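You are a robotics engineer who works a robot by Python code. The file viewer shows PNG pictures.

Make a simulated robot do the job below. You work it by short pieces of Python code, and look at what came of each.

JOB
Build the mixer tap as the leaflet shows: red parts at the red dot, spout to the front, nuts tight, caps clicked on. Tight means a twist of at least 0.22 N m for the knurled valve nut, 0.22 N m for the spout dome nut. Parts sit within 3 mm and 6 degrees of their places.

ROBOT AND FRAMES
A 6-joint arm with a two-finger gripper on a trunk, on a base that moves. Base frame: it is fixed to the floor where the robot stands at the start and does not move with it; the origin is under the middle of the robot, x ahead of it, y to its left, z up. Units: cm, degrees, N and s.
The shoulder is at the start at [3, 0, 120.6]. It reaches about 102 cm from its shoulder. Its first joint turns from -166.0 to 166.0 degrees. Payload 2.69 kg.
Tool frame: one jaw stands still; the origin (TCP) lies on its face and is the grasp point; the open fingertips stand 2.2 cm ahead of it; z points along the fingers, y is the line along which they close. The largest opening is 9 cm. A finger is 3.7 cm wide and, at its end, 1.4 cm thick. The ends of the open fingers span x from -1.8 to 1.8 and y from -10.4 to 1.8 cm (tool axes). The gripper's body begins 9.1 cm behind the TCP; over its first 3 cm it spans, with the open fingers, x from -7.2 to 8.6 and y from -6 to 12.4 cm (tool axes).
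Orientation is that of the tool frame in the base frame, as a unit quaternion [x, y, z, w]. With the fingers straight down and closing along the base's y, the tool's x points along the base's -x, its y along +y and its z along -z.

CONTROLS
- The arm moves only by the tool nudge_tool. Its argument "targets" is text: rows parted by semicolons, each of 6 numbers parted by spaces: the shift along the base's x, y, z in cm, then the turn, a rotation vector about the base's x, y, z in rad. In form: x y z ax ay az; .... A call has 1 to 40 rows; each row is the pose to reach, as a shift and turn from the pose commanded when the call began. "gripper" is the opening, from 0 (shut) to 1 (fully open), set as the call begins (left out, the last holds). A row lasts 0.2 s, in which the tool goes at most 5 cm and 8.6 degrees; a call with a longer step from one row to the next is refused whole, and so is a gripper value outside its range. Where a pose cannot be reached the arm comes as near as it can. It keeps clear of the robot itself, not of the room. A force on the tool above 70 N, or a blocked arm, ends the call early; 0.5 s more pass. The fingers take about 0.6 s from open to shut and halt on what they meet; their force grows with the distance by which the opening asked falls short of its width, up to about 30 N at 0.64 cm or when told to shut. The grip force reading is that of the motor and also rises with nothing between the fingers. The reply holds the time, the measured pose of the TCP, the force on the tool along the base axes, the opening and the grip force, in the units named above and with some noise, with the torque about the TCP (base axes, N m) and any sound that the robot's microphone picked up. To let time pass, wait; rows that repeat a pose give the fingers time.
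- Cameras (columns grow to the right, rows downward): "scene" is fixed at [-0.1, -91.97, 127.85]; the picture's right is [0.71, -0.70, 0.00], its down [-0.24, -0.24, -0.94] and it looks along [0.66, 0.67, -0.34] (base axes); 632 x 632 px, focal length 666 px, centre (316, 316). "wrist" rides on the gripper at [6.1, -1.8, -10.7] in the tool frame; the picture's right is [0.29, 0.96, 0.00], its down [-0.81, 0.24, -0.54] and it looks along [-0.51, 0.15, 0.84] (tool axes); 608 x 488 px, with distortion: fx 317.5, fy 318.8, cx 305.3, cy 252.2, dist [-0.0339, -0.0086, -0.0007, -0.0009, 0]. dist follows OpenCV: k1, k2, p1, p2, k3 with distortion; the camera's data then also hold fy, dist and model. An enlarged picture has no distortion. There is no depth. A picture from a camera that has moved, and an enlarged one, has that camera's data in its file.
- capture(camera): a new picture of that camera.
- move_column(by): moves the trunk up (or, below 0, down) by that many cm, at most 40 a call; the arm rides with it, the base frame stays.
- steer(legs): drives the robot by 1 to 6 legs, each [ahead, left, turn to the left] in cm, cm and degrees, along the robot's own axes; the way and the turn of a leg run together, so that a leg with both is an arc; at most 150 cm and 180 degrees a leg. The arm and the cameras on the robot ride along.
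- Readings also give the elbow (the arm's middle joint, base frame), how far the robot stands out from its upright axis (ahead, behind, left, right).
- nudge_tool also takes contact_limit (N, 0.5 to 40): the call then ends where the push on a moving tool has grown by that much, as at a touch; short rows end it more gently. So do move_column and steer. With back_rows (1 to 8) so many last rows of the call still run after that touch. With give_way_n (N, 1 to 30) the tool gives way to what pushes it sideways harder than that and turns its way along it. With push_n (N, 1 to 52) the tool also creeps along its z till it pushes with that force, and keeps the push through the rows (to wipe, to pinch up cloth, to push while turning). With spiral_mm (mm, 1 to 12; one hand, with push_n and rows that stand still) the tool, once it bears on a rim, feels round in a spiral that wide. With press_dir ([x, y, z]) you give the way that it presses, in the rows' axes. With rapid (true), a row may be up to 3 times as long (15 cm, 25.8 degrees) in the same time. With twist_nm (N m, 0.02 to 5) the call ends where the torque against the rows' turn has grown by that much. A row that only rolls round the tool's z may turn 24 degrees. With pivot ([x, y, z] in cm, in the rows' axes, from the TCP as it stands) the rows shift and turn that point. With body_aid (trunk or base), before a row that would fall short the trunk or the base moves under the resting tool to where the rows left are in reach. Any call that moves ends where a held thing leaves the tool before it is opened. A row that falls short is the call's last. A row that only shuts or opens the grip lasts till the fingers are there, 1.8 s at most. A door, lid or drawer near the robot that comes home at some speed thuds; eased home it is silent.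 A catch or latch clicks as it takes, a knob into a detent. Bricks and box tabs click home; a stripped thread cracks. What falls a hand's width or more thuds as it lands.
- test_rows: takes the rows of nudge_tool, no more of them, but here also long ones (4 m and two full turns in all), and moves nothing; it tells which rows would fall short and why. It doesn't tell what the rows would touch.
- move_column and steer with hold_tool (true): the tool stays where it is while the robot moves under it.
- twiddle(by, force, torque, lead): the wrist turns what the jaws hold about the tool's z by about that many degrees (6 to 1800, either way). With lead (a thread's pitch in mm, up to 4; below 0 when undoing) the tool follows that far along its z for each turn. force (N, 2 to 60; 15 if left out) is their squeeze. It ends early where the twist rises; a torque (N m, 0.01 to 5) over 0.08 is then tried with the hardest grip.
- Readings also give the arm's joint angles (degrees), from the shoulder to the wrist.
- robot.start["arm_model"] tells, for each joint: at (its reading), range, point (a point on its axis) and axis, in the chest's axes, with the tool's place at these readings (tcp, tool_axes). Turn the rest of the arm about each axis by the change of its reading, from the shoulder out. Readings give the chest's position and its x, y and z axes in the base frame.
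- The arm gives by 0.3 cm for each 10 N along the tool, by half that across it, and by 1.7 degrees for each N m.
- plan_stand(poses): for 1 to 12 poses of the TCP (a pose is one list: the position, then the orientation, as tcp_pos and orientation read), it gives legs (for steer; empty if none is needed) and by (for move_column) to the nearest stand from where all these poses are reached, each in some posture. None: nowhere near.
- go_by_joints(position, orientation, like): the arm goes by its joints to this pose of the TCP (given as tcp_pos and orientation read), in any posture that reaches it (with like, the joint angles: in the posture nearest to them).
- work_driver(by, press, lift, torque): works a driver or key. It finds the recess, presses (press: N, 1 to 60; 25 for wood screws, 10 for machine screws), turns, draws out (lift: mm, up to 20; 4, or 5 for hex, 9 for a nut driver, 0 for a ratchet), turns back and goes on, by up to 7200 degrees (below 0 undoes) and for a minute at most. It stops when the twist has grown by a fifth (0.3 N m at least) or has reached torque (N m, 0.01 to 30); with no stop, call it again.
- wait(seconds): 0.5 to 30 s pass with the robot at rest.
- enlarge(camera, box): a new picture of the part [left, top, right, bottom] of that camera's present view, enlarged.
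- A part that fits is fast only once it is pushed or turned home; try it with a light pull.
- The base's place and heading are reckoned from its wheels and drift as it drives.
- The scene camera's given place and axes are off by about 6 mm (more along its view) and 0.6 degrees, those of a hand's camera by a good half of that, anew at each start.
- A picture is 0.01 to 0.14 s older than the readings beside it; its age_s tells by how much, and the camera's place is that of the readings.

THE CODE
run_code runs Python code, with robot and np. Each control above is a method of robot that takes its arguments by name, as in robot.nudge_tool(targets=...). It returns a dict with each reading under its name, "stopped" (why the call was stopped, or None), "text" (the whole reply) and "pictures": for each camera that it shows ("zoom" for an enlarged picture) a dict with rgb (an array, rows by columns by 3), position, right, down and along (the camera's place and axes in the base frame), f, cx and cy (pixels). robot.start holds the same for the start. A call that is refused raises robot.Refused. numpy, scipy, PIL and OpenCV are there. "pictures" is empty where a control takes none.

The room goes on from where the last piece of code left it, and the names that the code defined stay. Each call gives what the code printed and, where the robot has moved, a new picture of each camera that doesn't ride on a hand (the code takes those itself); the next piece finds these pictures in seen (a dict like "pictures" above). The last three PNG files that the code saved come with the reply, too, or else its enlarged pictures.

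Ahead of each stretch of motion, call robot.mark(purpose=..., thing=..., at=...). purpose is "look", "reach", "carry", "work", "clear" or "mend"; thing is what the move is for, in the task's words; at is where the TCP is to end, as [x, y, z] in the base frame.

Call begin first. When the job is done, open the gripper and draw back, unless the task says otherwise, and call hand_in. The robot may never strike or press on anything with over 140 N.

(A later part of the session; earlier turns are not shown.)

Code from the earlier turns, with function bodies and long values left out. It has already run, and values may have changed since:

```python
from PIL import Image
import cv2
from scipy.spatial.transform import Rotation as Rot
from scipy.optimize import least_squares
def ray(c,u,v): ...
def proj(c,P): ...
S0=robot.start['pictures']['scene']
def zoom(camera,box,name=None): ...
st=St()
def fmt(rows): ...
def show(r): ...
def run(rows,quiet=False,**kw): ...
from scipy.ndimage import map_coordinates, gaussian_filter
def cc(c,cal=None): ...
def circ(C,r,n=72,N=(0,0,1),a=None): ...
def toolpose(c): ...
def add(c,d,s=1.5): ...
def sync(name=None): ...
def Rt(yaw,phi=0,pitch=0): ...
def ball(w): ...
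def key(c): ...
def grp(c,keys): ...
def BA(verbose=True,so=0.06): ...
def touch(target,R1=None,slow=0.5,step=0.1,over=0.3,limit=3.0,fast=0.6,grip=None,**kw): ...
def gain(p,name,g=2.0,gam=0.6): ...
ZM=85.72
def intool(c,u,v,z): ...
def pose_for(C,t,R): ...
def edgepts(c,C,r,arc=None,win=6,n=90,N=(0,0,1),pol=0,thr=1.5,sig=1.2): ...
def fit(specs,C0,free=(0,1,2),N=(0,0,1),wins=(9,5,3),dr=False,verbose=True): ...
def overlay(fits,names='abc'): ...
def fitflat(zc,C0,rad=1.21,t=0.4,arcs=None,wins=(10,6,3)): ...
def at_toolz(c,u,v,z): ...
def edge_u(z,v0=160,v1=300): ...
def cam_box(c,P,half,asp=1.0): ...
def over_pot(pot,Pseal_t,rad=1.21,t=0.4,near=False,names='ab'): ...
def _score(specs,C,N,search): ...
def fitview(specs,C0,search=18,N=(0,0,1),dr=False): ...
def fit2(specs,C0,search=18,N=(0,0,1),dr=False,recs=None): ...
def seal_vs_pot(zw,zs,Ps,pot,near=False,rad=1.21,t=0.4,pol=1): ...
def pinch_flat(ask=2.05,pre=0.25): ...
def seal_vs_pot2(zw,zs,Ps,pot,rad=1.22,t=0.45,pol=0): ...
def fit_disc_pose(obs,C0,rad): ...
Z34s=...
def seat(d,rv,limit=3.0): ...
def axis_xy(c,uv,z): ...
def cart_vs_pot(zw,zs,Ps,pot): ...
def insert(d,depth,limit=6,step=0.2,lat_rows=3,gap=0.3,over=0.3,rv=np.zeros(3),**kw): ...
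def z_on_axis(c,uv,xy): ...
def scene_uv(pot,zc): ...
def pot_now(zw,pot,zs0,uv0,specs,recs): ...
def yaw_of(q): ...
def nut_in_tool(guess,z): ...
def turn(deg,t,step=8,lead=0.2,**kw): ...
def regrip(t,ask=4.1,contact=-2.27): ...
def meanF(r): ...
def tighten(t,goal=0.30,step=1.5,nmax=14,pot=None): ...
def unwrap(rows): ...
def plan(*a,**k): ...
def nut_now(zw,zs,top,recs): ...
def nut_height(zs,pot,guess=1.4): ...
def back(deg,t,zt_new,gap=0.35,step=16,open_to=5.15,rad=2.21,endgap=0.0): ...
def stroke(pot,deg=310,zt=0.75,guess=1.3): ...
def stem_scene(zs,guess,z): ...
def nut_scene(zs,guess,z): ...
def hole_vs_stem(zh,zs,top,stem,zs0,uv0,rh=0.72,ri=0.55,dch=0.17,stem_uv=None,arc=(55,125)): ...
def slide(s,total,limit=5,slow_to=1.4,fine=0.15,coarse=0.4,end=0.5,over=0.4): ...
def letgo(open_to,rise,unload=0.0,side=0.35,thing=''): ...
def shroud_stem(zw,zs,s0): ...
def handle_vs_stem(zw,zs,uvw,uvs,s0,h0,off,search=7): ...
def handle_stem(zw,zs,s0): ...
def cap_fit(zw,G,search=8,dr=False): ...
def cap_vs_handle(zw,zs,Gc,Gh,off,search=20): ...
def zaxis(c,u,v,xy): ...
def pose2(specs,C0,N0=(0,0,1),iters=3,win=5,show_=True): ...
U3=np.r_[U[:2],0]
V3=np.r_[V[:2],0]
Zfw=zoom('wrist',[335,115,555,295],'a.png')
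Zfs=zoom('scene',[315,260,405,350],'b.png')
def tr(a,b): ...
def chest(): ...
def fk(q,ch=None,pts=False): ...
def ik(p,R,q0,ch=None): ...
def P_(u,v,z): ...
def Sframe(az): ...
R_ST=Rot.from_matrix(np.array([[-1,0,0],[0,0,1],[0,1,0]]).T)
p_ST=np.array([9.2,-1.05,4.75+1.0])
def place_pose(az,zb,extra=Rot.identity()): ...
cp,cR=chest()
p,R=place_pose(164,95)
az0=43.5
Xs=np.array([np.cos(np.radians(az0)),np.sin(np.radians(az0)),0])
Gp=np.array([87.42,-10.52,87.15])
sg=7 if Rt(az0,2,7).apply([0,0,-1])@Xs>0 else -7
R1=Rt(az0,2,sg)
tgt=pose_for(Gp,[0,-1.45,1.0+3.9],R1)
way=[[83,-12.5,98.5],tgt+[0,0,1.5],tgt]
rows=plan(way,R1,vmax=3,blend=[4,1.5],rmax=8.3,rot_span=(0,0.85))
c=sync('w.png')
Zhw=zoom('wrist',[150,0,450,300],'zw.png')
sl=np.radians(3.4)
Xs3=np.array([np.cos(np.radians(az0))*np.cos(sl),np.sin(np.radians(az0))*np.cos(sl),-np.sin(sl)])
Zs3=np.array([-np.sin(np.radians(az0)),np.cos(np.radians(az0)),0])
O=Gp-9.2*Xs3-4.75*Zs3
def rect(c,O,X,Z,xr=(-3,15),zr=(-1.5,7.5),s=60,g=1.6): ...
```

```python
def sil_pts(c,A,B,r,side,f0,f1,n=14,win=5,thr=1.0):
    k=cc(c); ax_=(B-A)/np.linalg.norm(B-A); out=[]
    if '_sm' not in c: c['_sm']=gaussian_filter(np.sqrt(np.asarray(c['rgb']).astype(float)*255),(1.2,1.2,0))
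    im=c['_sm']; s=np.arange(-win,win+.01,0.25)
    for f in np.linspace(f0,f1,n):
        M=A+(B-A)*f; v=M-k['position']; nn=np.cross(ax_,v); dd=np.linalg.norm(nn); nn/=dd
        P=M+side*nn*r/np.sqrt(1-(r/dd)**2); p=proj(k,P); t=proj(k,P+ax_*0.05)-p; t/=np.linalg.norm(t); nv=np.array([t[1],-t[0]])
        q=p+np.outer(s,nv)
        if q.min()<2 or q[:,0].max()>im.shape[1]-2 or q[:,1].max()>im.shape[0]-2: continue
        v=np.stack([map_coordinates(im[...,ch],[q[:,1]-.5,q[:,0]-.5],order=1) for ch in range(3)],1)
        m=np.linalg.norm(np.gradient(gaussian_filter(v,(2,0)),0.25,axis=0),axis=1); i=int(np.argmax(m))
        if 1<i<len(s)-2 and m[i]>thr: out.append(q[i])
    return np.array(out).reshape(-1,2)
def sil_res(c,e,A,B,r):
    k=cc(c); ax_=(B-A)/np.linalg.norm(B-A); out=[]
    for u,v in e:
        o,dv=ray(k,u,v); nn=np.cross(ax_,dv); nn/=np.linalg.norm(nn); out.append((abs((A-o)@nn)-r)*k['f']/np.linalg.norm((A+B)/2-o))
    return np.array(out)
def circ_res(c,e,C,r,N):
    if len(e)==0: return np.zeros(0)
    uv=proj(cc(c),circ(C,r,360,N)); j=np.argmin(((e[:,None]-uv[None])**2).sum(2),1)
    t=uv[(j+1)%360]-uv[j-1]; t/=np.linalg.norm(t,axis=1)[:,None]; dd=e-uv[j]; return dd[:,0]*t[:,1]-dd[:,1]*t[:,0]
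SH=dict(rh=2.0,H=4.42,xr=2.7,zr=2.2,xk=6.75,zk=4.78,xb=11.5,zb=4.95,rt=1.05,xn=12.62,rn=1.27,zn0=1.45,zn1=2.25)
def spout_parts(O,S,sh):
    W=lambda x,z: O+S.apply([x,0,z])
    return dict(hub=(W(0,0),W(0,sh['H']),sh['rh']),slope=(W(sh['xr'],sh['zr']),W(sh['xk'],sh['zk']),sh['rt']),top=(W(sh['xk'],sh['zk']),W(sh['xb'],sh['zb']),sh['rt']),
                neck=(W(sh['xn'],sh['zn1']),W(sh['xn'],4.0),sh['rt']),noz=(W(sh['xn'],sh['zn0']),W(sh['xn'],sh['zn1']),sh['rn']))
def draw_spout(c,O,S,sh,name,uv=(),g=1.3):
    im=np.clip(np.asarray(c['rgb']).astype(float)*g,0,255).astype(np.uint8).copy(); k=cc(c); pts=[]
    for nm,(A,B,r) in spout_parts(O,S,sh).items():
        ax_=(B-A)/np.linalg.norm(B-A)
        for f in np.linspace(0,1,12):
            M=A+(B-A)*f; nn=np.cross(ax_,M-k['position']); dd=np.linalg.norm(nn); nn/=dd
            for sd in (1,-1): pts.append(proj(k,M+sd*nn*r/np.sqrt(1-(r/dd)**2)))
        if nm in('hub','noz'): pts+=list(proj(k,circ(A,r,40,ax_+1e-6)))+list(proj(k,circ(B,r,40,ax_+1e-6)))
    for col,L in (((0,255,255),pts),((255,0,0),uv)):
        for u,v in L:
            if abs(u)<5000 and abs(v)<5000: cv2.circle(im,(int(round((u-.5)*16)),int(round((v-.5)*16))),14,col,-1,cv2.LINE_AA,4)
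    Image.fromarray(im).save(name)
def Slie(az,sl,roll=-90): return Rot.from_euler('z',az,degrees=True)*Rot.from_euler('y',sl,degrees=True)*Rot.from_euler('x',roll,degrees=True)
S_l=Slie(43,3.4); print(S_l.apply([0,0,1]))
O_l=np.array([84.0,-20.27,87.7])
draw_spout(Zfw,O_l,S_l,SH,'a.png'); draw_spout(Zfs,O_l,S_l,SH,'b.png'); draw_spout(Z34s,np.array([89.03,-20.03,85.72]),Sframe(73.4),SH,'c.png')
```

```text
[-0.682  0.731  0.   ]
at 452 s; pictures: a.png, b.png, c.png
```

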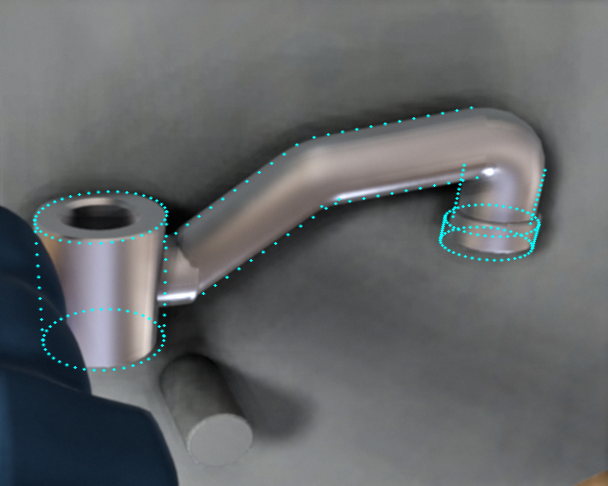

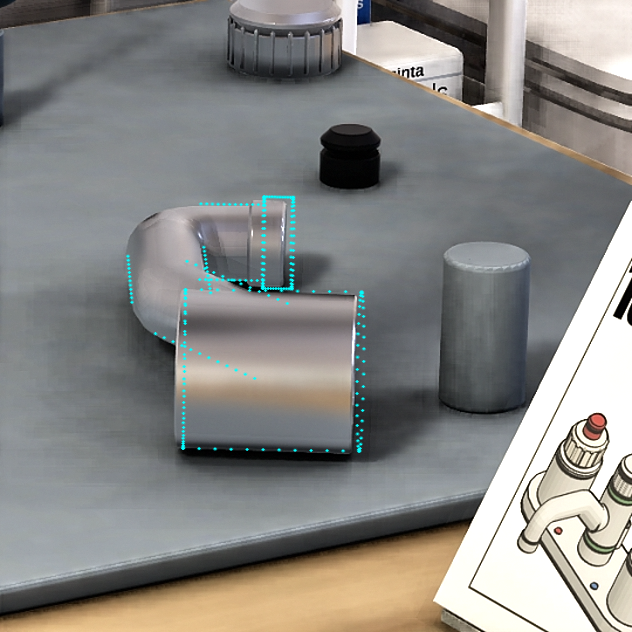

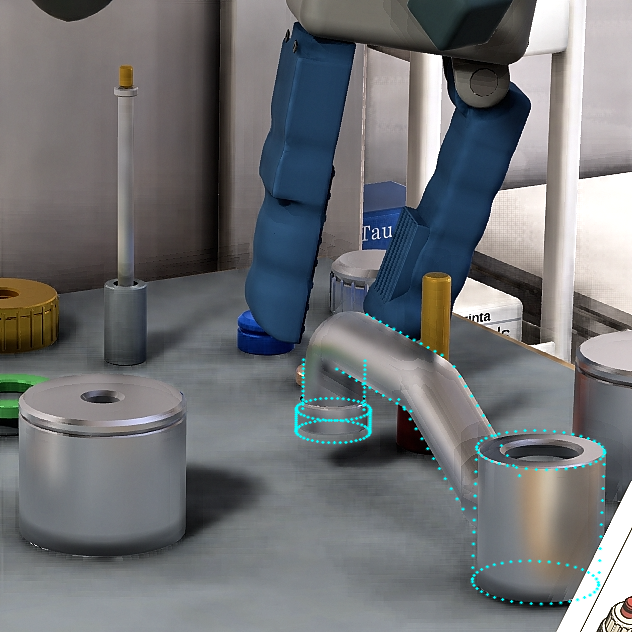

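```python
keys=['rh','H','zr','xk','zk','zb','rt','xn','rn','zn0','zn1']
SH.update(zn0=1.62,zn1=2.45,rn=1.2,rt=1.02)
# picture, pose id, list of features
def feats(c,O,S,sh,lst,win):
    P=spout_parts(O,S,sh); N=S.apply([0,0,1]); out=[]
    for f in lst:
        A,B,r=P[f[1]]
        if f[0]=='s': out.append((f,np.vstack([sil_pts(c,A,B,r,sd,f[3],f[4],win=win) for sd in f[2]])))
        else: out.append((f,edgepts(c,(A,B)[f[2]],r,f[3],win,N=N+1e-6)))
    return out
def resid(c,O,S,sh,FE):
    P=spout_parts(O,S,sh); N=S.apply([0,0,1]); out=[]
    for f,e in FE:
        A,B,r=P[f[1]]
        out.append(sil_res(c,e,A,B,r) if f[0]=='s' else circ_res(c,e,(A,B)[f[2]],r,N+1e-6))
    return np.concatenate(out)
L_fw=[('s','top',(1,-1),0.15,0.85),('s','slope',(1,-1),0.25,0.85),('s','neck',(1,-1),0.1,0.6),('s','hub',(1,-1),0.05,0.95),('c','hub',1,[(170,10)]),('c','hub',0,[(10,100)]),('c','noz',0,[(10,170)]),('s','noz',(1,-1),0.1,0.9)]
L_hw=[('s','top',(1,-1),0.15,0.9),('s','slope',(1,-1),0.25,0.85)]
L_fs=[('s','hub',(1,-1),0.1,0.9),('c','hub',1,[(150,210)]),('c','hub',0,[(330,30)]),('c','noz',0,[(330,30)]),('s','noz',(1,-1),0.2,0.8),('s','top',(1,),0.2,0.9)]
L_us=[('s','hub',(1,-1),0.35,0.95),('c','hub',1,[(200,340)]),('c','hub',0,[(60,160)]),('c','noz',0,[(20,160)]),('s','noz',(1,-1),0.1,0.9),('s','top',(1,-1),0.25,0.8),('s','slope',(1,-1),0.4,0.85)]
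x=np.r_[[SH[k] for k in keys], 83.9,-20.2,87.7,43,3.4, 89.05,-20.05,85.72,73.4, 0,0,0,0,0,0]
def un(x):
    sh=dict(SH); sh.update(zip(keys,x[:11])); Ol=x[11:14];Sl=Slie(x[14],x[15]); Ou=x[16:19];Su=Sframe(x[19])
    sft=lambda c,a,b: a*cc(c)['right']+b*cc(c)['down']
    return sh,[(Zfw,Ol+sft(Zfw,*x[20:22]),Sl,L_fw),(Zhw,Ol,Sl,L_hw),(Zfs,Ol+sft(Zfs,*x[22:24]),Sl,L_fs),(Z34s,Ou+sft(Z34s,*x[24:26]),Su,L_us)]
x[20:22]=[0.0,0.05]
for win in (6,4,3,3):
    sh,VV=un(x); FE=[feats(c_,O_,S_,sh,L_,win) for c_,O_,S_,L_ in VV]
    def f(x):
        sh,VV=un(x); return np.r_[np.concatenate([resid(c_,O_,S_,sh,fe) for (c_,O_,S_,L_),fe in zip(VV,FE)]),x[20:]*20,(x[13]-ZM-x[0])*30,(x[16:19]-[89.03,-20.03,85.72])*20,(x[19]-73.4)*4,(x[7]-12.62)*15]
    so=least_squares(f,x+1e-4,loss='soft_l1',f_scale=0.7); x=so.x
sh,VV=un(x); print({k:round(float(v),2) for k,v in sh.items()},x[11:].round(2),np.median(np.abs(so.fun)))
print('slope of the straight part',np.degrees(np.arctan2(sh['zb']-sh['zk'],sh['xb']-sh['xk'])))
for (c_,O_,S_,L_),fe,nm in zip([VV[0],VV[2],VV[3]],[FE[0],FE[2],FE[3]],'abc'): draw_spout(c_,O_,S_,sh,nm+'.png',np.vstack([e for _,e in fe]))
```

```text
{'rh': 1.96, 'H': 4.35, 'xr': 2.7, 'zr': 2.13, 'xk': 6.63, 'zk': 4.69, 'xb': 11.5, 'zb': 4.93, 'rt': 1.05, 'xn': 12.89, 'rn': 1.19, 'zn0': 1.63, 'zn1': -38506085.86} [ 83.78 -20.14  87.69  42.2    3.95  89.16 -20.02  85.69  73.48  -0.06   0.13   0.04   0.04   0.02   0.01] 0.4771369508224083
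slope of the straight part 2.825975873932396
at 452 s; pictures: a.png, b.png, c.png
```

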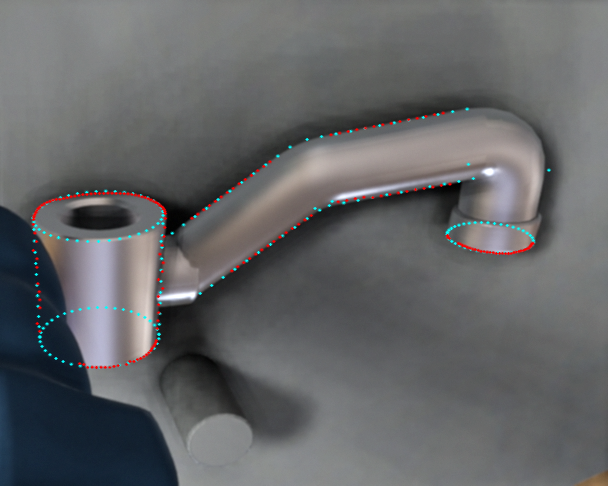

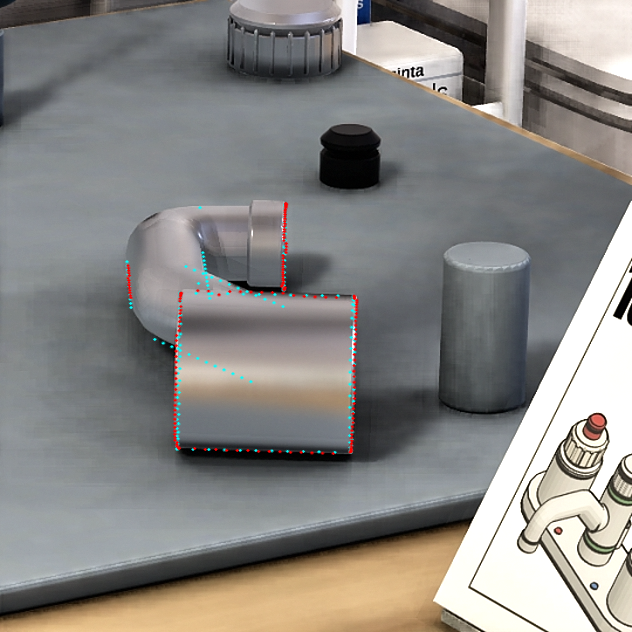

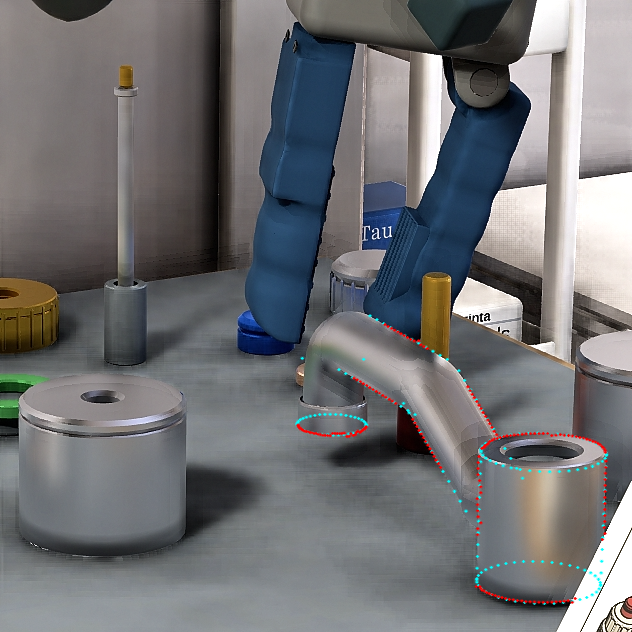

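```python
x[10]=2.45; x[7]=12.75
for win in (4,3,3):
    sh,VV=un(x); FE=[feats(c_,O_,S_,sh,L_,win) for c_,O_,S_,L_ in VV]
    def f(x):
        sh,VV=un(x); return np.r_[np.concatenate([resid(c_,O_,S_,sh,fe) for (c_,O_,S_,L_),fe in zip(VV,FE)]),x[20:]*20,(x[13]-ZM-x[0])*30,(x[16:19]-[89.03,-20.03,85.72])*20,(x[19]-73.4)*4,(x[7]-12.62)*15,(x[10]-2.45)*100]
    so=least_squares(f,x+1e-4,loss='soft_l1',f_scale=0.7); x=so.x
sh,VV=un(x); print({k:round(float(v),2) for k,v in sh.items()},x[11:].round(2),np.median(np.abs(so.fun)))
slope_t=np.degrees(np.arctan2(sh['zb']-sh['zk'],sh['xb']-sh['xk'])); print('slope of the straight part',slope_t)
SH=sh; O_l=x[11:14].copy(); S_l=Slie(x[14],x[15]); az_l=x[14]
for (c_,O_,S_,L_),fe,nm in zip([VV[0],VV[1],VV[3]],[FE[0],FE[1],FE[3]],'abc'): draw_spout(c_,O_,S_,sh,nm+'.png',np.vstack([e for _,e in fe]))
xg=9.2; zg=sh['zk']+(xg-sh['xk'])*np.tan(np.radians(slope_t))
Gp=O_l+S_l.apply([xg,0,zg]); print(Gp,'over the mat',Gp[2]-ZM,'in tool',st.R.inv().apply(Gp-st.p), 'yaw now',yaw_of(st.R.as_quat()))
```

```text
{'rh': 1.96, 'H': 4.35, 'xr': 2.7, 'zr': 2.12, 'xk': 6.65, 'zk': 4.69, 'xb': 11.5, 'zb': 4.92, 'rt': 1.05, 'xn': 12.9, 'rn': 1.21, 'zn0': 1.65, 'zn1': 2.45} [ 83.77 -20.15  87.68  42.17   4.05  89.21 -20.    85.68  73.4   -0.05   0.13   0.05   0.03   0.01   0.01] 0.4982767550583304
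slope of the straight part 2.8147438588881855
[ 87.336 -10.419  87.035] over the mat 1.3152269270184007 in tool [-0.253 -1.361  5.071] yaw now 43.49138924863863
at 452 s; pictures: a.png, b.png, c.png
```

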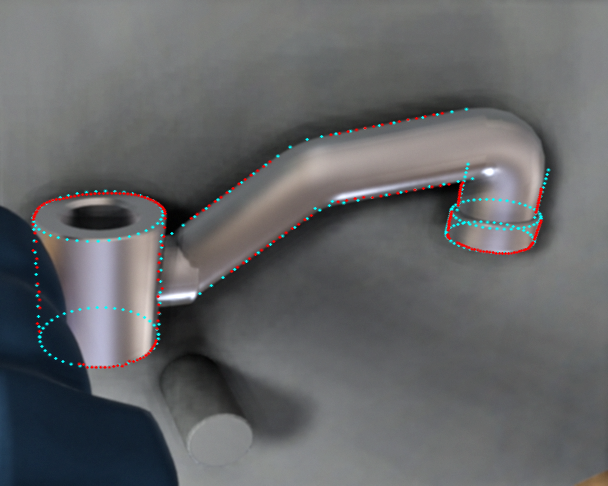

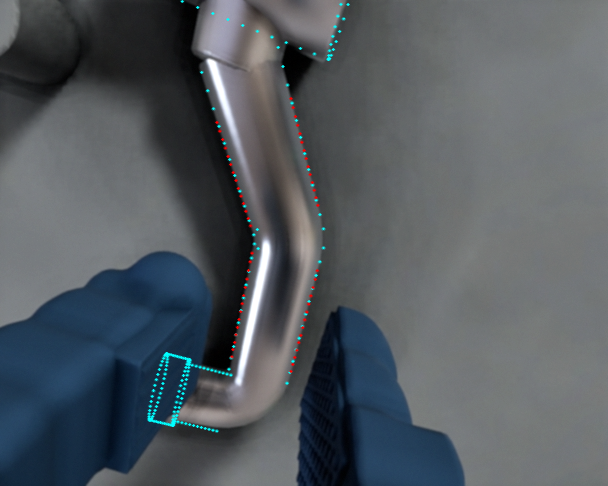

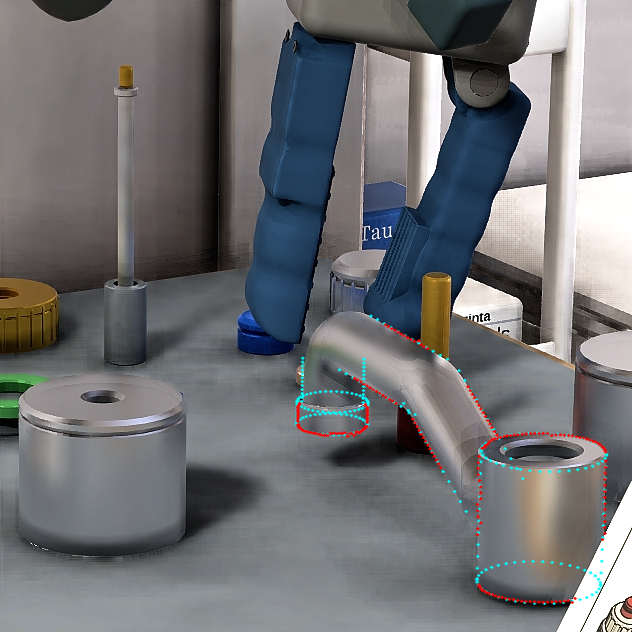

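```python
R1=Rt(az_l+slope_t,5,5.5)
tgt=pose_for(Gp,[0.05,-1.2,0.96],R1); d=tgt-st.p; rv=(R1*st.R.inv()).as_rotvec(); print(d,np.degrees(rv))
r=seat(d,rv,limit=2.5)
c=sync('w.png'); Wg0=c
Zgw=zoom('wrist',[170,0,450,300],'zw.png')
Zgs=zoom('scene',[315,260,395,340],'zs.png')
print(st.R.inv().apply(Gp-st.p))
```

```text
[-0.159 -0.215 -4.06 ] [3.103 0.784 1.396]
clock=455.6 tcp_pos=[86.64, -9.3, 88.11] orientation=[-0.382, 0.922, 0.021, -0.06] ft_force=[-0.2, -1.1, 1.3] moment=[0.02, 0.02, -0.03] opening=2.91 grasp_force=0.0 | stopped: stopped in row 14: the force on the tool changed by as much as was asked; the commanded pose now lies on the row's line, as far along as the tool got
   > joints allow a turn about the tool's z of: [220.0, -110.0]
   > stopped in row 14: the force on the tool changed by as much as was asked; the commanded pose now lies on the row's line, as far along as the tool got
   cmd [86.64 -9.3  88.11]
[ 0.049 -1.268  0.95 ]
at 456 s; pictures: scene, w.png, zw.png, zs.png
```

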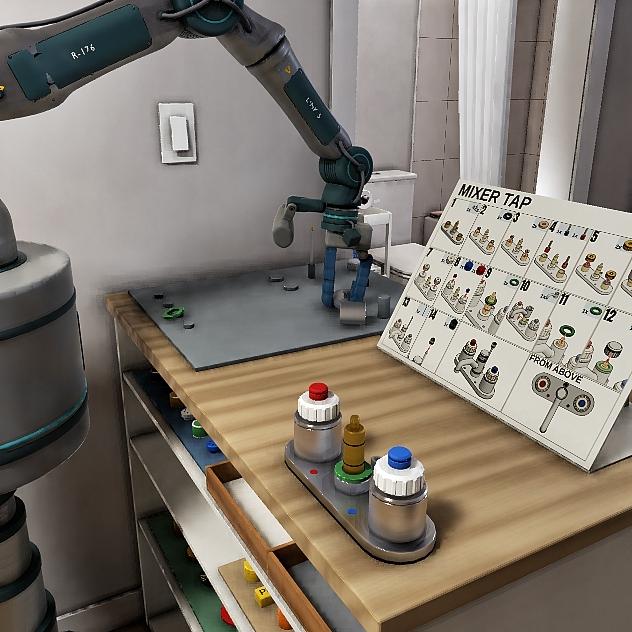

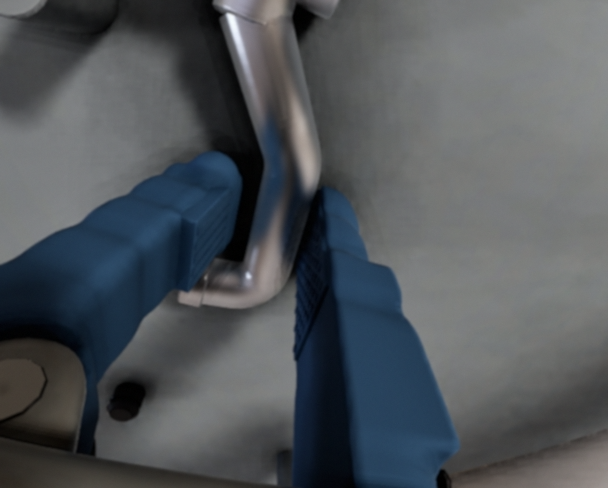

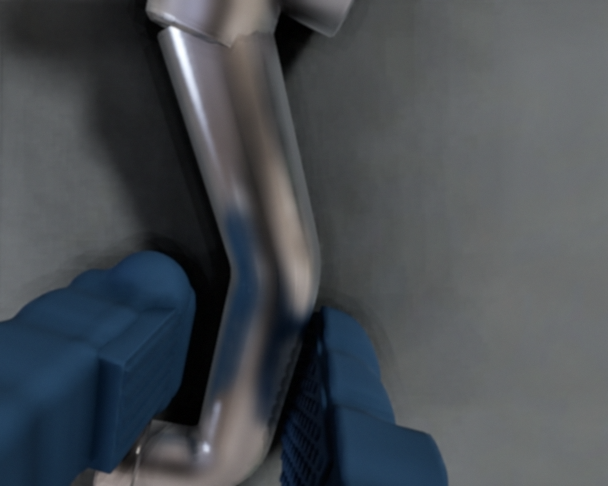

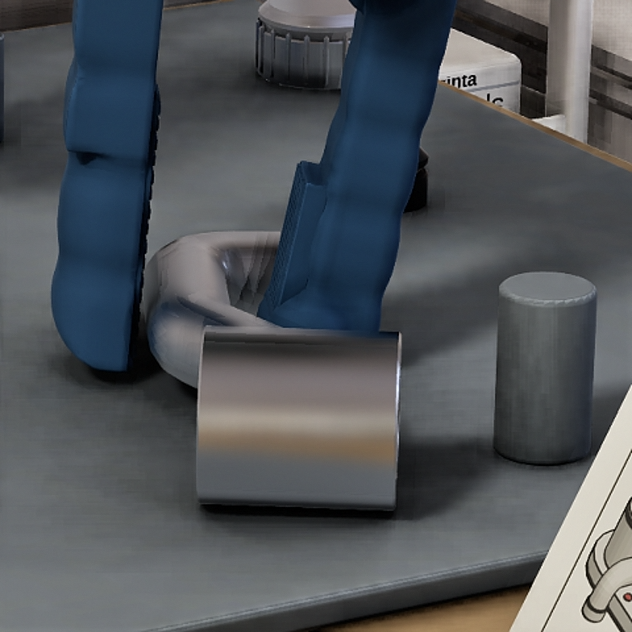

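```python
r=run([[0,0,0,0,0,0]]*3,gripper=1.0/9)
c=sync(); Wg1=c; Zg1w=zoom('wrist',[150,0,450,330]); Zg1s=zoom('scene',[315,255,395,335],'a.png')
assert 1.8<r['opening']<2.3
r=run([[0,0,z,0,0,0] for z in (0.2,0.6,1.1,1.5,1.5,1.5,1.5)])
c=sync(); Wg2=c; Zg2w=zoom('wrist',[150,0,450,330]); Zg2s=zoom('scene',[315,255,395,335],'b.png')
Image.fromarray(np.hstack([np.asarray(Zg1w['rgb']),np.asarray(Zg2w['rgb'])]).astype(np.uint8)).save('c.png')
print(r['text'])
```

```text
clock=456.6 tcp_pos=[86.68, -9.3, 88.11] orientation=[-0.383, 0.922, 0.023, -0.058] ft_force=[0.3, -0.7, 1.4] moment=[-0.03, 0.12, 0.05] opening=2.0 grasp_force=29.3 | stopped: None
   > mean force: [-0.59, -0.02, 1.41]
   > joints allow a turn about the tool's z of: [220.0, -110.0]
   cmd [86.6   -9.481 88.08 ]
clock=458.2 tcp_pos=[86.71, -9.34, 89.58] orientation=[-0.381, 0.922, 0.021, -0.059] ft_force=[0.5, -0.5, -2.8] moment=[0.13, -0.03, 0.01] opening=2.0 grasp_force=28.8 | stopped: None
   > mean force: [0.1, -0.17, -2.43]
   > joints allow a turn about the tool's z of: [220.0, -110.0]
   cmd [86.544 -9.562 89.644]
clock: 458.2
tcp_pos: [86.71, -9.34, 89.58]
orientation: [-0.381, 0.922, 0.021, -0.059]
ft_force: [0.5, -0.5, -2.8]
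mean force: [0.1, -0.17, -2.43]
moment: [0.13, -0.03, 0.01]
opening: 2.0
grasp_force: 28.8
joint angles: [10.8, 57.9, 0.0, 80.4, -2.4, 48.5, -54.0]
elbow: [61.81, -3.92, 138.88]
joints allow a turn about the tool's z of: [220.0, -110.0]
trunk travel left (down, up): [-27.5, 26.5]
robot x, y, heading: [22.81, 2.97, 0.1]
stands out: [72.1, 27.0, 27.0, 27.0]
chest position: [23.47, 2.9, 120.53]
chest axes: [[1.0, 0.0011, -0.0042], [-0.0011, 1.0, 0.0008], [0.0042, -0.0008, 1.0]]
at 458 s; pictures: scene, a.png, b.png, c.png
```

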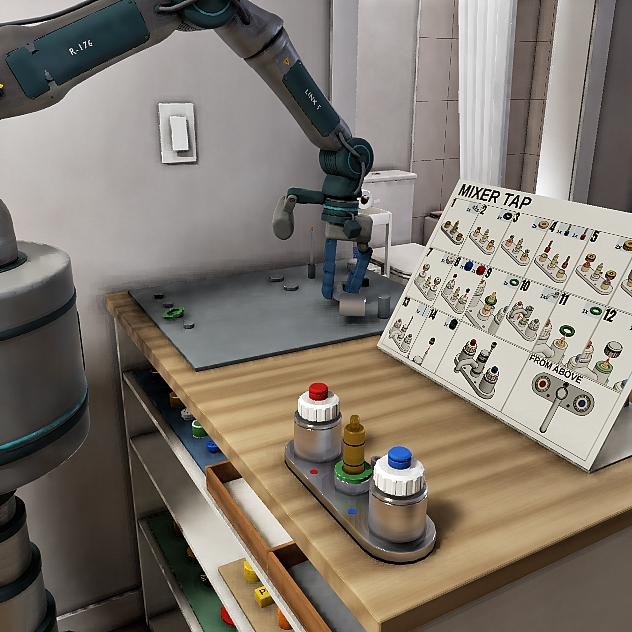

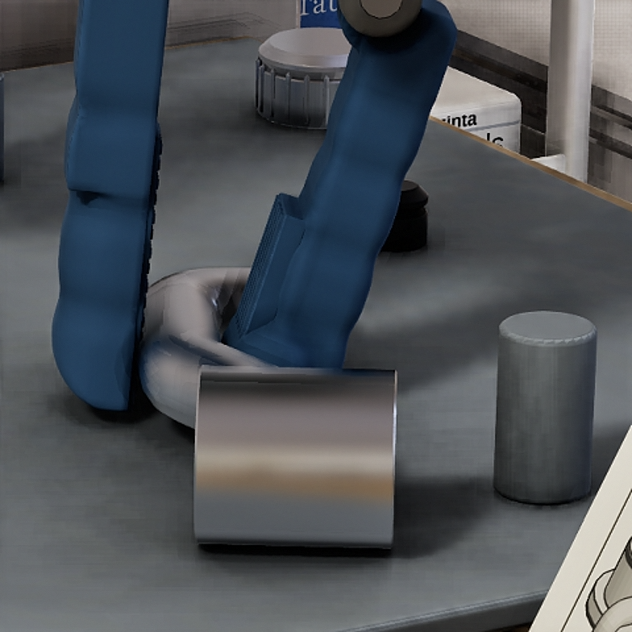

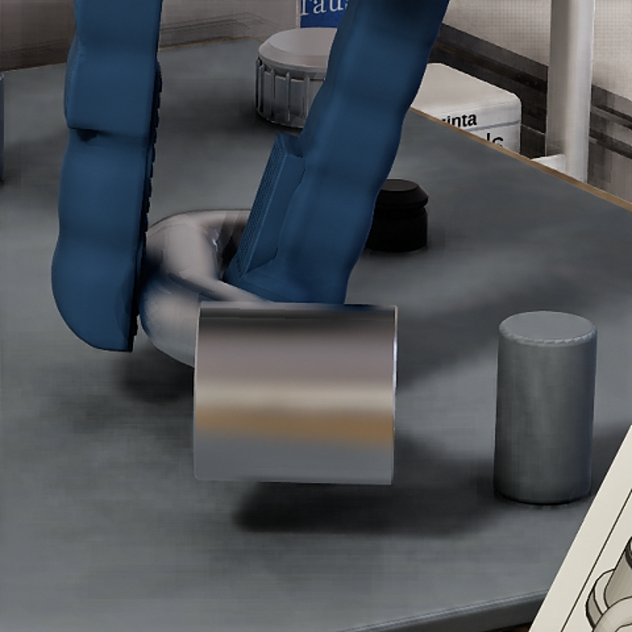

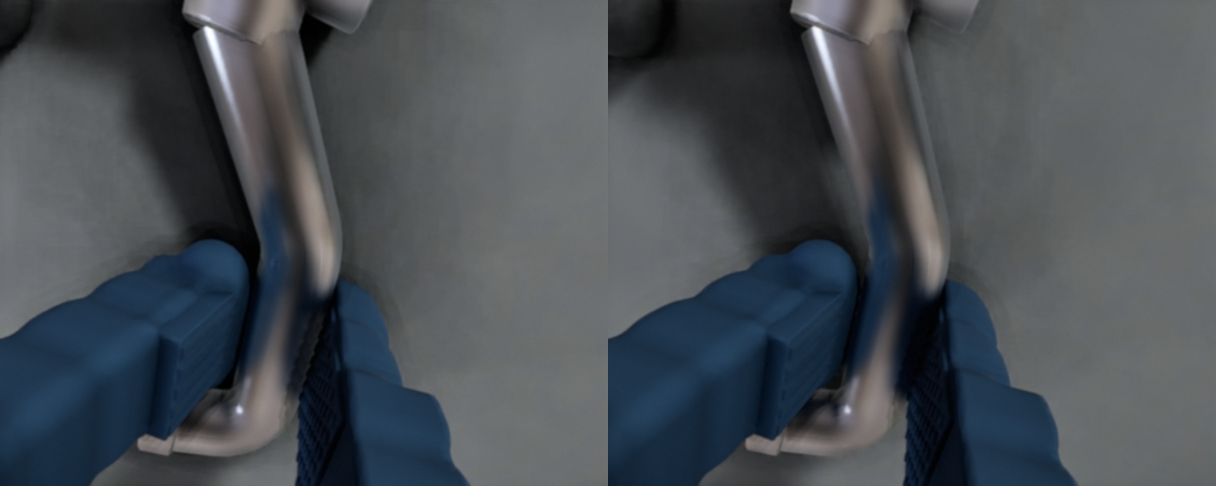

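```python
L_gw=[('s','top',(1,-1),0.1,0.8),('s','slope',(1,-1),0.2,0.85),('c','hub',1,[(20,110)]),('s','neck',(1,-1),0.2,0.6),('c','noz',0,[(120,200)])]
L_gs=[('s','hub',(1,-1),0.1,0.9),('c','hub',1,[(150,210)]),('c','hub',0,[(330,30)])]
y=np.r_[O_l[:2]+0.17*Zs3[:2],az_l,0,0]
def un2(y):
    O=np.r_[y[:2],O_l[2]]; S=Slie(y[2],x[15]); return [(Zg1w,O,S,L_gw),(Zg1s,O+y[3]*cc(Zg1s)['right']+y[4]*cc(Zg1s)['down'],S,L_gs)]
y[3:]=x[22:24]
for win in (7,4,3):
    VV=un2(y); FE=[feats(c_,O_,S_,SH,L_,win) for c_,O_,S_,L_ in VV]
    so=least_squares(lambda y: np.r_[np.concatenate([resid(c_,O_,S_,SH,fe) for (c_,O_,S_,L_),fe in zip(un2(y),FE)]),(y[3:]-x[22:24])*30],y+1e-4,loss='soft_l1',f_scale=0.7); y=so.x
print(y,np.median(np.abs(so.fun)))
VV=un2(y)
for (c_,O_,S_,L_),fe,nm in zip(VV,FE,'ab'): draw_spout(c_,O_,S_,SH,nm+'.png',np.vstack([e for _,e in fe]))
pg,Rg=toolpose(Wg1); O_t=Rg.inv().apply(VV[0][1]-pg); S_t=Rg.inv()*VV[0][2]
print('hub bottom in tool',O_t,'hub axis',S_t.apply([0,0,1]),'arm',S_t.apply([1,0,0]),'tube centre',O_t+S_t.apply([xg,0,zg]))
def tool_for(O,S): R=S*S_t.inv(); return O-R.apply(O_t),R
for az in (164,167):
  for zb in (95.2,87.87):
    p,R=tool_for(np.array([45.32,-52.31,zb]),Sframe(az)); q,e=ik(p,R,[60,60,0,120,-133,100,-80]); print(az,zb,p.round(2),q.round(0),round(e,3),'tool z',R.apply([0,0,1]).round(2))
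```

```text
[ 83.545 -19.965  41.917   0.252   0.009] 0.8444278963830798
hub bottom in tool [ 9.431 -5.267  0.858] hub axis [-0.061  0.995  0.084] arm [-0.998 -0.059 -0.026] tube centre [-0.041 -1.021  1.021]
164 95.2 [ 36.85 -48.73 100.94] [  60.   62.    0.  131. -134.  104.  -84.] 0.0 tool z [-0.25 -0.96  0.08]
164 87.87 [ 36.85 -48.73  93.61] [  60.   73.    0.  123. -133.  106.  -82.] 0.0 tool z [-0.25 -0.96  0.08]
167 95.2 [ 36.68 -49.18 100.94] [  62.   62.    0.  132. -139.  105.  -85.] 0.0 tool z [-0.2  -0.98  0.08]
167 87.87 [ 36.68 -49.18  93.61] [  62.   73.    0.  124. -139.  108.  -82.] 0.0 tool z [-0.2  -0.98  0.08]
at 458 s; pictures: a.png, b.png
```

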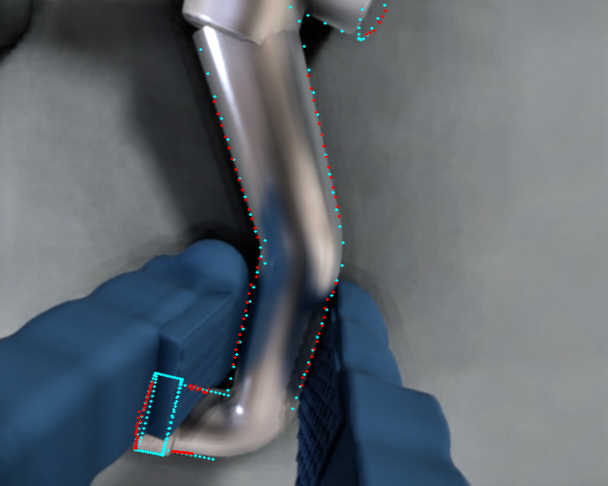

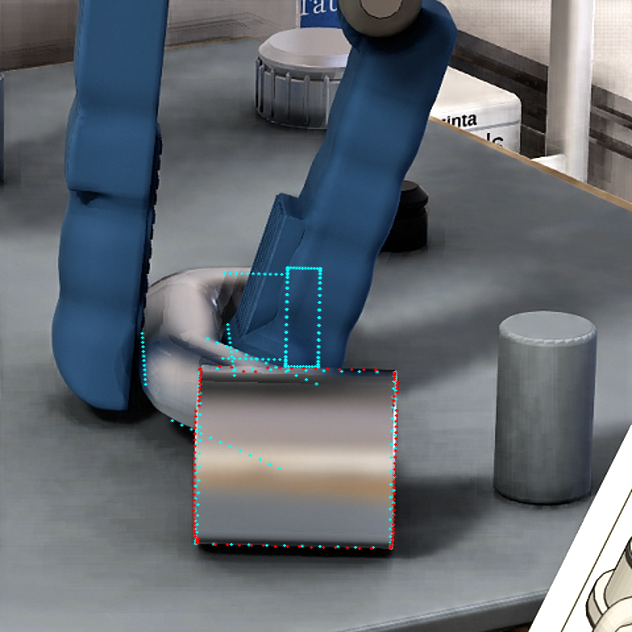

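```python
from scipy.interpolate import PchipInterpolator as PC
sync()
q0=np.array(st.last['joint angles'])
O0=st.p+st.R.apply(O_t); S0_=st.R*S_t
e0=S0_.as_euler('ZYX',degrees=True); print(O0,e0)
COM=np.array([4.6,0,3.0])
azH=166.0; OH=np.array([45.32,-52.31,95.3])
C0=O0+S0_.apply(COM); CH=OH+Sframe(azH).apply(COM)
ts=[0,0.12,0.3,0.5,0.7,0.87,1.0]
Cs=np.array([C0,C0+[-0.8,0.3,4.2],[75,-17,95.5],[62,-26,98.5],[49,-40,101],CH+[0.6,1.8,2.2],CH])
azs=[e0[0],e0[0]+4,85,125,155,azH-1,azH]; pit=[e0[1],e0[1],2,0,0,0,0]; rol=[e0[2],e0[2],-80,-48,-14,-1,0]
fC=PC(ts,Cs); fA=PC(ts,np.c_[azs,pit,rol])
def pose_at(s):
    S=Rot.from_euler('ZYX',fA(s),degrees=True); O=fC(s)-S.apply(COM); return O,S
HAND=np.array([[x_,y_,z_] for x_ in(-3,3) for y_ in(-6,2.2) for z_ in(-9.1,-14.7)]+[[8.6,-4,-10],[8.6,0,-10],[9.2,-2,-13],[-7.2,12.4,-9.1],[4.6,12.4,-9.1],[-7.2,12.4,-19],[0,-4.7,0.5],[0,0,2.2]])
SP=np.array([[0,0,0],[0,0,4.35],[6.6,0,4.7],[12.7,0,4.5],[12.8,0,1.6]])
def report(O,S,q):
    p,R=tool_for(O,S); q,e=ik(p,R,q); _,_,J=fk(q,pts=True); pts=p+R.apply(HAND); sp=O+S.apply(SP)
    lf=min([pt@V3+7.9 for pt in np.vstack([pts,sp]) if pt@U3>80]+[J[5]@V3+7.9-6.5 if J[5]@U3>74 else 99])
    return q,f"tcp {p.round(0)} q {q.round(0)} e {e:.2f} wrist {J[5].round(0)} hand low {pts[:,2].min():.1f} spout low {sp[:,2].min():.1f} leaflet {lf:.0f}"
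q=q0
for s in np.linspace(0,1,21):
    q,t_=report(*pose_at(s),q); print(round(s,2),t_)
```

```text
[ 83.552 -19.818  89.023] [ 41.786   4.281 -90.23 ]
0.0 tcp [87. -9. 89.] q [ 11.  59.   0.  80.  -2.  49. -54.] e 0.00 wrist [ 90.  -9. 113.] hand low 87.2 spout low 88.1 leaflet 10
0.05 tcp [86. -9. 91.] q [ 11.  56.   0.  81.  -2.  50. -55.] e 0.00 wrist [ 89.  -9. 115.] hand low 89.3 spout low 90.1 leaflet 10
0.1 tcp [86. -9. 93.] q [ 11.  54.   0.  83.  -3.  50. -57.] e 0.00 wrist [ 89.  -9. 117.] hand low 91.0 spout low 91.8 leaflet 10
0.15 tcp [84. -9. 94.] q [ 11.  51.   0.  86.  -3.  50. -61.] e 0.00 wrist [ 88.  -9. 118.] hand low 92.0 spout low 92.8 leaflet 10
0.2 tcp [ 81. -10.  95.] q [ 12.  48.   0.  92.  -3.  49. -72.] e 0.00 wrist [ 85.  -9. 119.] hand low 93.0 spout low 93.6 leaflet 9
0.25 tcp [ 77. -11.  96.] q [ 14.  44.   0.  98.  -5.  48. -86.] e 0.00 wrist [ 82. -10. 119.] hand low 93.8 spout low 94.3 leaflet 8
0.3 tcp [ 73. -12.  97.] q [ 15.  42.   0. 103.  -8.  49. -98.] e 0.00 wrist [ 79. -11. 120.] hand low 94.8 spout low 95.0 leaflet 7
0.35 tcp [ 69. -14.  98.] q [  17.   40.    0.  106.  -13.   53. -106.] e 0.00 wrist [ 77. -12. 120.] hand low 95.8 spout low 95.6 leaflet 6
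0.4 tcp [ 65. -17.  99.] q [  18.   40.    0.  108.  -21.   58. -112.] e 0.00 wrist [ 76. -13. 120.] hand low 96.4 spout low 95.9 leaflet 8
0.45 tcp [ 62. -20. 100.] q [  18.   39.    0.  110.  -31.   62. -116.] e 0.00 wrist [ 75. -13. 119.] hand low 96.9 spout low 96.2 leaflet 8
0.5 tcp [ 58. -23. 101.] q [  19.   39.    0.  115.  -42.   64. -116.] e 0.00 wrist [ 72. -13. 117.] hand low 97.4 spout low 96.5 leaflet 99
0.55 tcp [ 55. -26. 102.] q [  20.   39.    0.  121.  -56.   65. -112.] e 0.00 wrist [ 69. -12. 115.] hand low 97.9 spout low 96.9 leaflet 99
0.6 tcp [ 51. -30. 103.] q [  23.   41.    0.  127.  -72.   69. -105.] e 0.00 wrist [ 64. -13. 113.] hand low 98.5 spout low 97.5 leaflet 99
0.65 tcp [ 48. -34. 104.] q [ 28.  43.   0. 133. -88.  74. -97.] e 0.00 wrist [ 59. -14. 110.] hand low 99.0 spout low 97.9 leaflet 99
0.7 tcp [ 45. -38. 104.] q [  34.   47.    0.  136. -101.   81.  -90.] e 0.00 wrist [ 54. -16. 108.] hand low 99.2 spout low 98.1 leaflet 99
0.75 tcp [ 42. -41. 104.] q [  42.   51.    0.  138. -113.   89.  -85.] e 0.00 wrist [ 50. -19. 105.] hand low 98.3 spout low 98.0 leaflet 99
0.8 tcp [ 40. -44. 104.] q [  51.   55.    0.  137. -124.   97.  -83.] e 0.00 wrist [ 46. -21. 103.] hand low 97.3 spout low 97.8 leaflet 99
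0.85 tcp [ 38. -47. 103.] q [  57.   57.    0.  136. -132.  102.  -84.] e 0.00 wrist [ 43. -24. 102.] hand low 96.3 spout low 97.6 leaflet 99
0.9 tcp [ 37. -48. 103.] q [  60.   58.    0.  134. -135.  103.  -84.] e 0.00 wrist [ 43. -25. 101.] hand low 95.7 spout low 97.2 leaflet 99
0.95 tcp [ 37. -49. 102.] q [  61.   60.    0.  133. -137.  104.  -85.] e 0.00 wrist [ 42. -26. 100.] hand low 94.8 spout low 96.4 leaflet 99
1.0 tcp [ 37. -49. 101.] q [  62.   62.    0.  131. -138.  105.  -85.] e 0.00 wrist [ 42. -26.  99.] hand low 93.6 spout low 95.3 leaflet 99
at 458 s; pictures: none, as the robot has not moved
```

```python
ss=np.linspace(0,1,401); PS=[tool_for(*pose_at(s)) for s in ss]
Wc=np.array([p+R.apply([0,0,-23.8]) for p,R in PS]); Pp=np.array([p for p,R in PS])
ds=np.sqrt((np.linalg.norm(np.diff(Pp,axis=0),axis=1)/3.0)**2+np.array([np.degrees((PS[i+1][1]*PS[i][1].inv()).magnitude())/7.0 for i in range(400)])**2)
L=np.r_[0,np.cumsum(ds)]; n=38; k=np.arange(n)+0.5; w=np.minimum(1,np.minimum(k/4,(n-k)/5)); f=np.cumsum(w)/w.sum()
sv=np.interp(f*L[-1],L,ss); rows=[]
for s in sv:
    p,R=tool_for(*pose_at(s)); rows.append(np.r_[p-st.p,(R*st.R.inv()).as_rotvec()])
rows=unwrap(rows); a=np.array(rows)
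print(np.linalg.norm(np.diff(a[:,:3],axis=0),axis=1).max(),max(np.degrees((Rot.from_rotvec(a[i+1,3:])*Rot.from_rotvec(a[i,3:]).inv()).magnitude()) for i in range(n-1)))
tr_=robot.test_rows(targets=fmt(rows))['text']; print(tr_[:500])
pS,RS=tool_for(np.array([45.32,-52.31,87.87]),Sframe(azH))
tr2=robot.test_rows(targets=fmt(rows+[np.r_[pS-st.p,rows[-1][3:]]]))['text']; print(tr2[:500])
```

```text
2.6255155619435175 5.615922233187045
would fall short: row 37, 38 (row 37: the arm would meet the robot's body; short by 0.9 cm and 0.0 degrees; the last pose is in reach with the trunk moved by -5.0 cm; with body_aid the robot looks for a place from which the rows are in reach)
would fall short: row 37, 38, 39 (row 37: the arm would meet the robot's body; short by 0.9 cm and 0.0 degrees; the last pose is in reach with the trunk moved by -10.0 cm; with body_aid the robot looks for a place from which the rows are in reach)
at 458 s; pictures: scene
```

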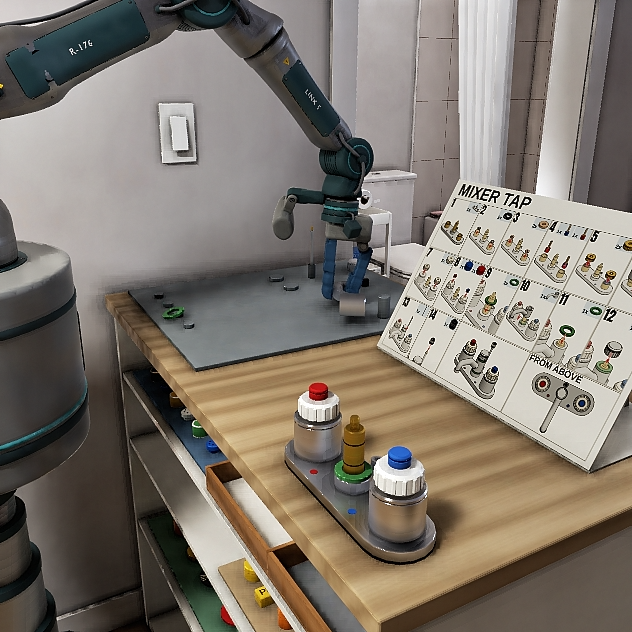

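```python
cp,cR=chest()
for dz in (-13,-16):
    q=q0; mx=np.zeros(7)
    for s in np.linspace(0,1,21):
        q,e=ik(*tool_for(*pose_at(s)),q,(cp+[0,0,dz],cR)); mx=np.maximum(mx,np.abs(q))
    q2,e=ik(pS,RS,q,(cp+[0,0,dz],cR)); print(dz,mx.round(0),q.round(0),q2.round(0))
robot.mark(purpose='carry',thing='spout',at=[float(v) for v in pS])
r=robot.move_column(by=-15,hold_tool=True); st.last=r; show(r)
p_old=st.p.copy(); c=sync(); print(st.p-p_old)
Zg3w=zoom('wrist',[150,0,450,330]); Image.fromarray(np.hstack([np.asarray(Zg1w['rgb']),np.asarray(Zg3w['rgb'])]).astype(np.uint8)).save('c.png')
rows=[]
for s in sv:
    p,R=tool_for(*pose_at(s)); rows.append(np.r_[p-st.p,(R*st.R.inv()).as_rotvec()])
rows=unwrap(rows); print(rows[0])
print(robot.test_rows(targets=fmt(rows+[np.r_[pS-st.p-[0,0,0.5],rows[-1][3:]]]))['text'][:500])
```

```text
-13 [ 62.  47.   0. 144. 139.  95. 127.] [  62.   39.    0.  140. -139.   95.  -94.] [  62.   52.    0.  136. -138.  101.  -88.]
-16 [ 62.  45.   0. 144. 139.  91. 130.] [  62.   34.    0.  141. -139.   91.  -96.] [  62.   47.    0.  138. -139.   99.  -90.]
clock=461.0 tcp_pos=[86.74, -9.24, 89.77] orientation=[-0.382, 0.922, 0.02, -0.06] ft_force=[-0.6, 0.1, -2.7] moment=[0.11, -0.04, 0.0] opening=2.0 grasp_force=29.3 | stopped: None
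[ 0.159 -0.086  0.262]
[-0.167  0.147  0.11   0.001  0.004 -0.002]
every row is in reach
at 461 s; pictures: scene, c.png
```

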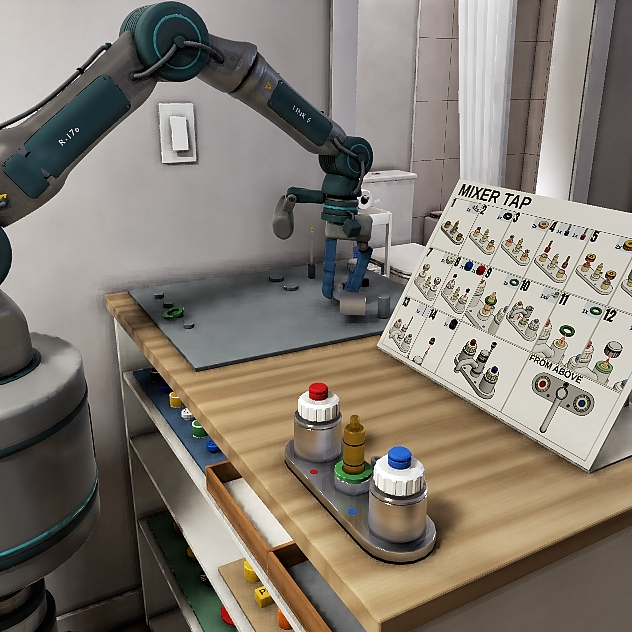

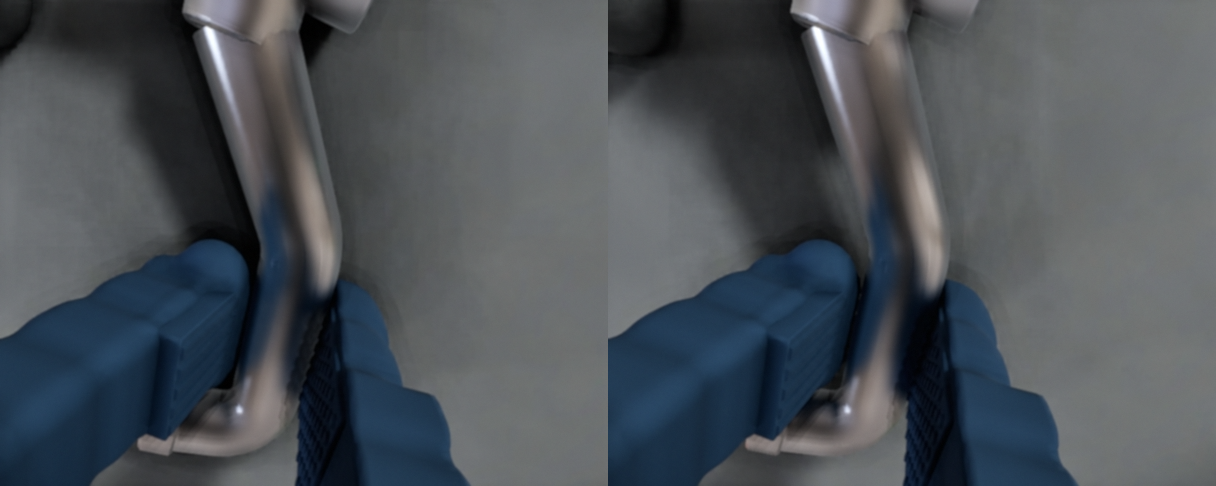

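```python
r=run(rows); print(r['text'])
c=sync('w.png'); Wv=c
Zvw=zoom('wrist',[150,0,450,330],'zw.png')
Zvs=zoom('scene',cam_box(S0,np.array([45.32,-52.31,96.0]),50),'zs.png')
Zvs2=zoom('scene',cam_box(S0,np.array([41,-50.5,97.0]),100))
print('hub bottom by the hand',st.p+st.R.apply(O_t),(st.R*S_t).as_euler('ZYX',degrees=True))
```

```text
clock=469.1 tcp_pos=[36.68, -48.95, 101.0] orientation=[0.675, -0.053, -0.103, 0.728] ft_force=[-0.2, 0.6, -2.4] moment=[0.07, 0.08, 0.04] opening=2.0 grasp_force=29.2 | stopped: None
   > joints allow a turn about the tool's z of: [260.0, -70.0]
   cmd [ 36.733 -49.029 101.038]
clock: 469.1
tcp_pos: [36.68, -48.95, 101.0]
orientation: [0.675, -0.053, -0.103, 0.728]
ft_force: [-0.2, 0.6, -2.4]
moment: [0.07, 0.08, 0.04]
opening: 2.0
grasp_force: 29.2
joint angles: [61.3, 35.5, 0.0, 141.7, -138.9, 92.7, -95.3]
elbow: [38.89, -20.55, 136.42]
joints allow a turn about the tool's z of: [260.0, -70.0]
trunk travel left (down, up): [-12.5, 41.5]
robot x, y, heading: [22.81, 2.97, 0.1]
stands out: [27.0, 27.0, 27.0, 54.4]
chest position: [23.12, 2.74, 105.64]
chest axes: [[1.0, 0.0011, -0.0015], [-0.0011, 1.0, 0.0024], [0.0015, -0.0024, 1.0]]
hub bottom by the hand [ 45.296 -52.415  95.322] [165.868  -0.069  -0.05 ]
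at 469 s; pictures: scene, w.png, zw.png, zs.png
```

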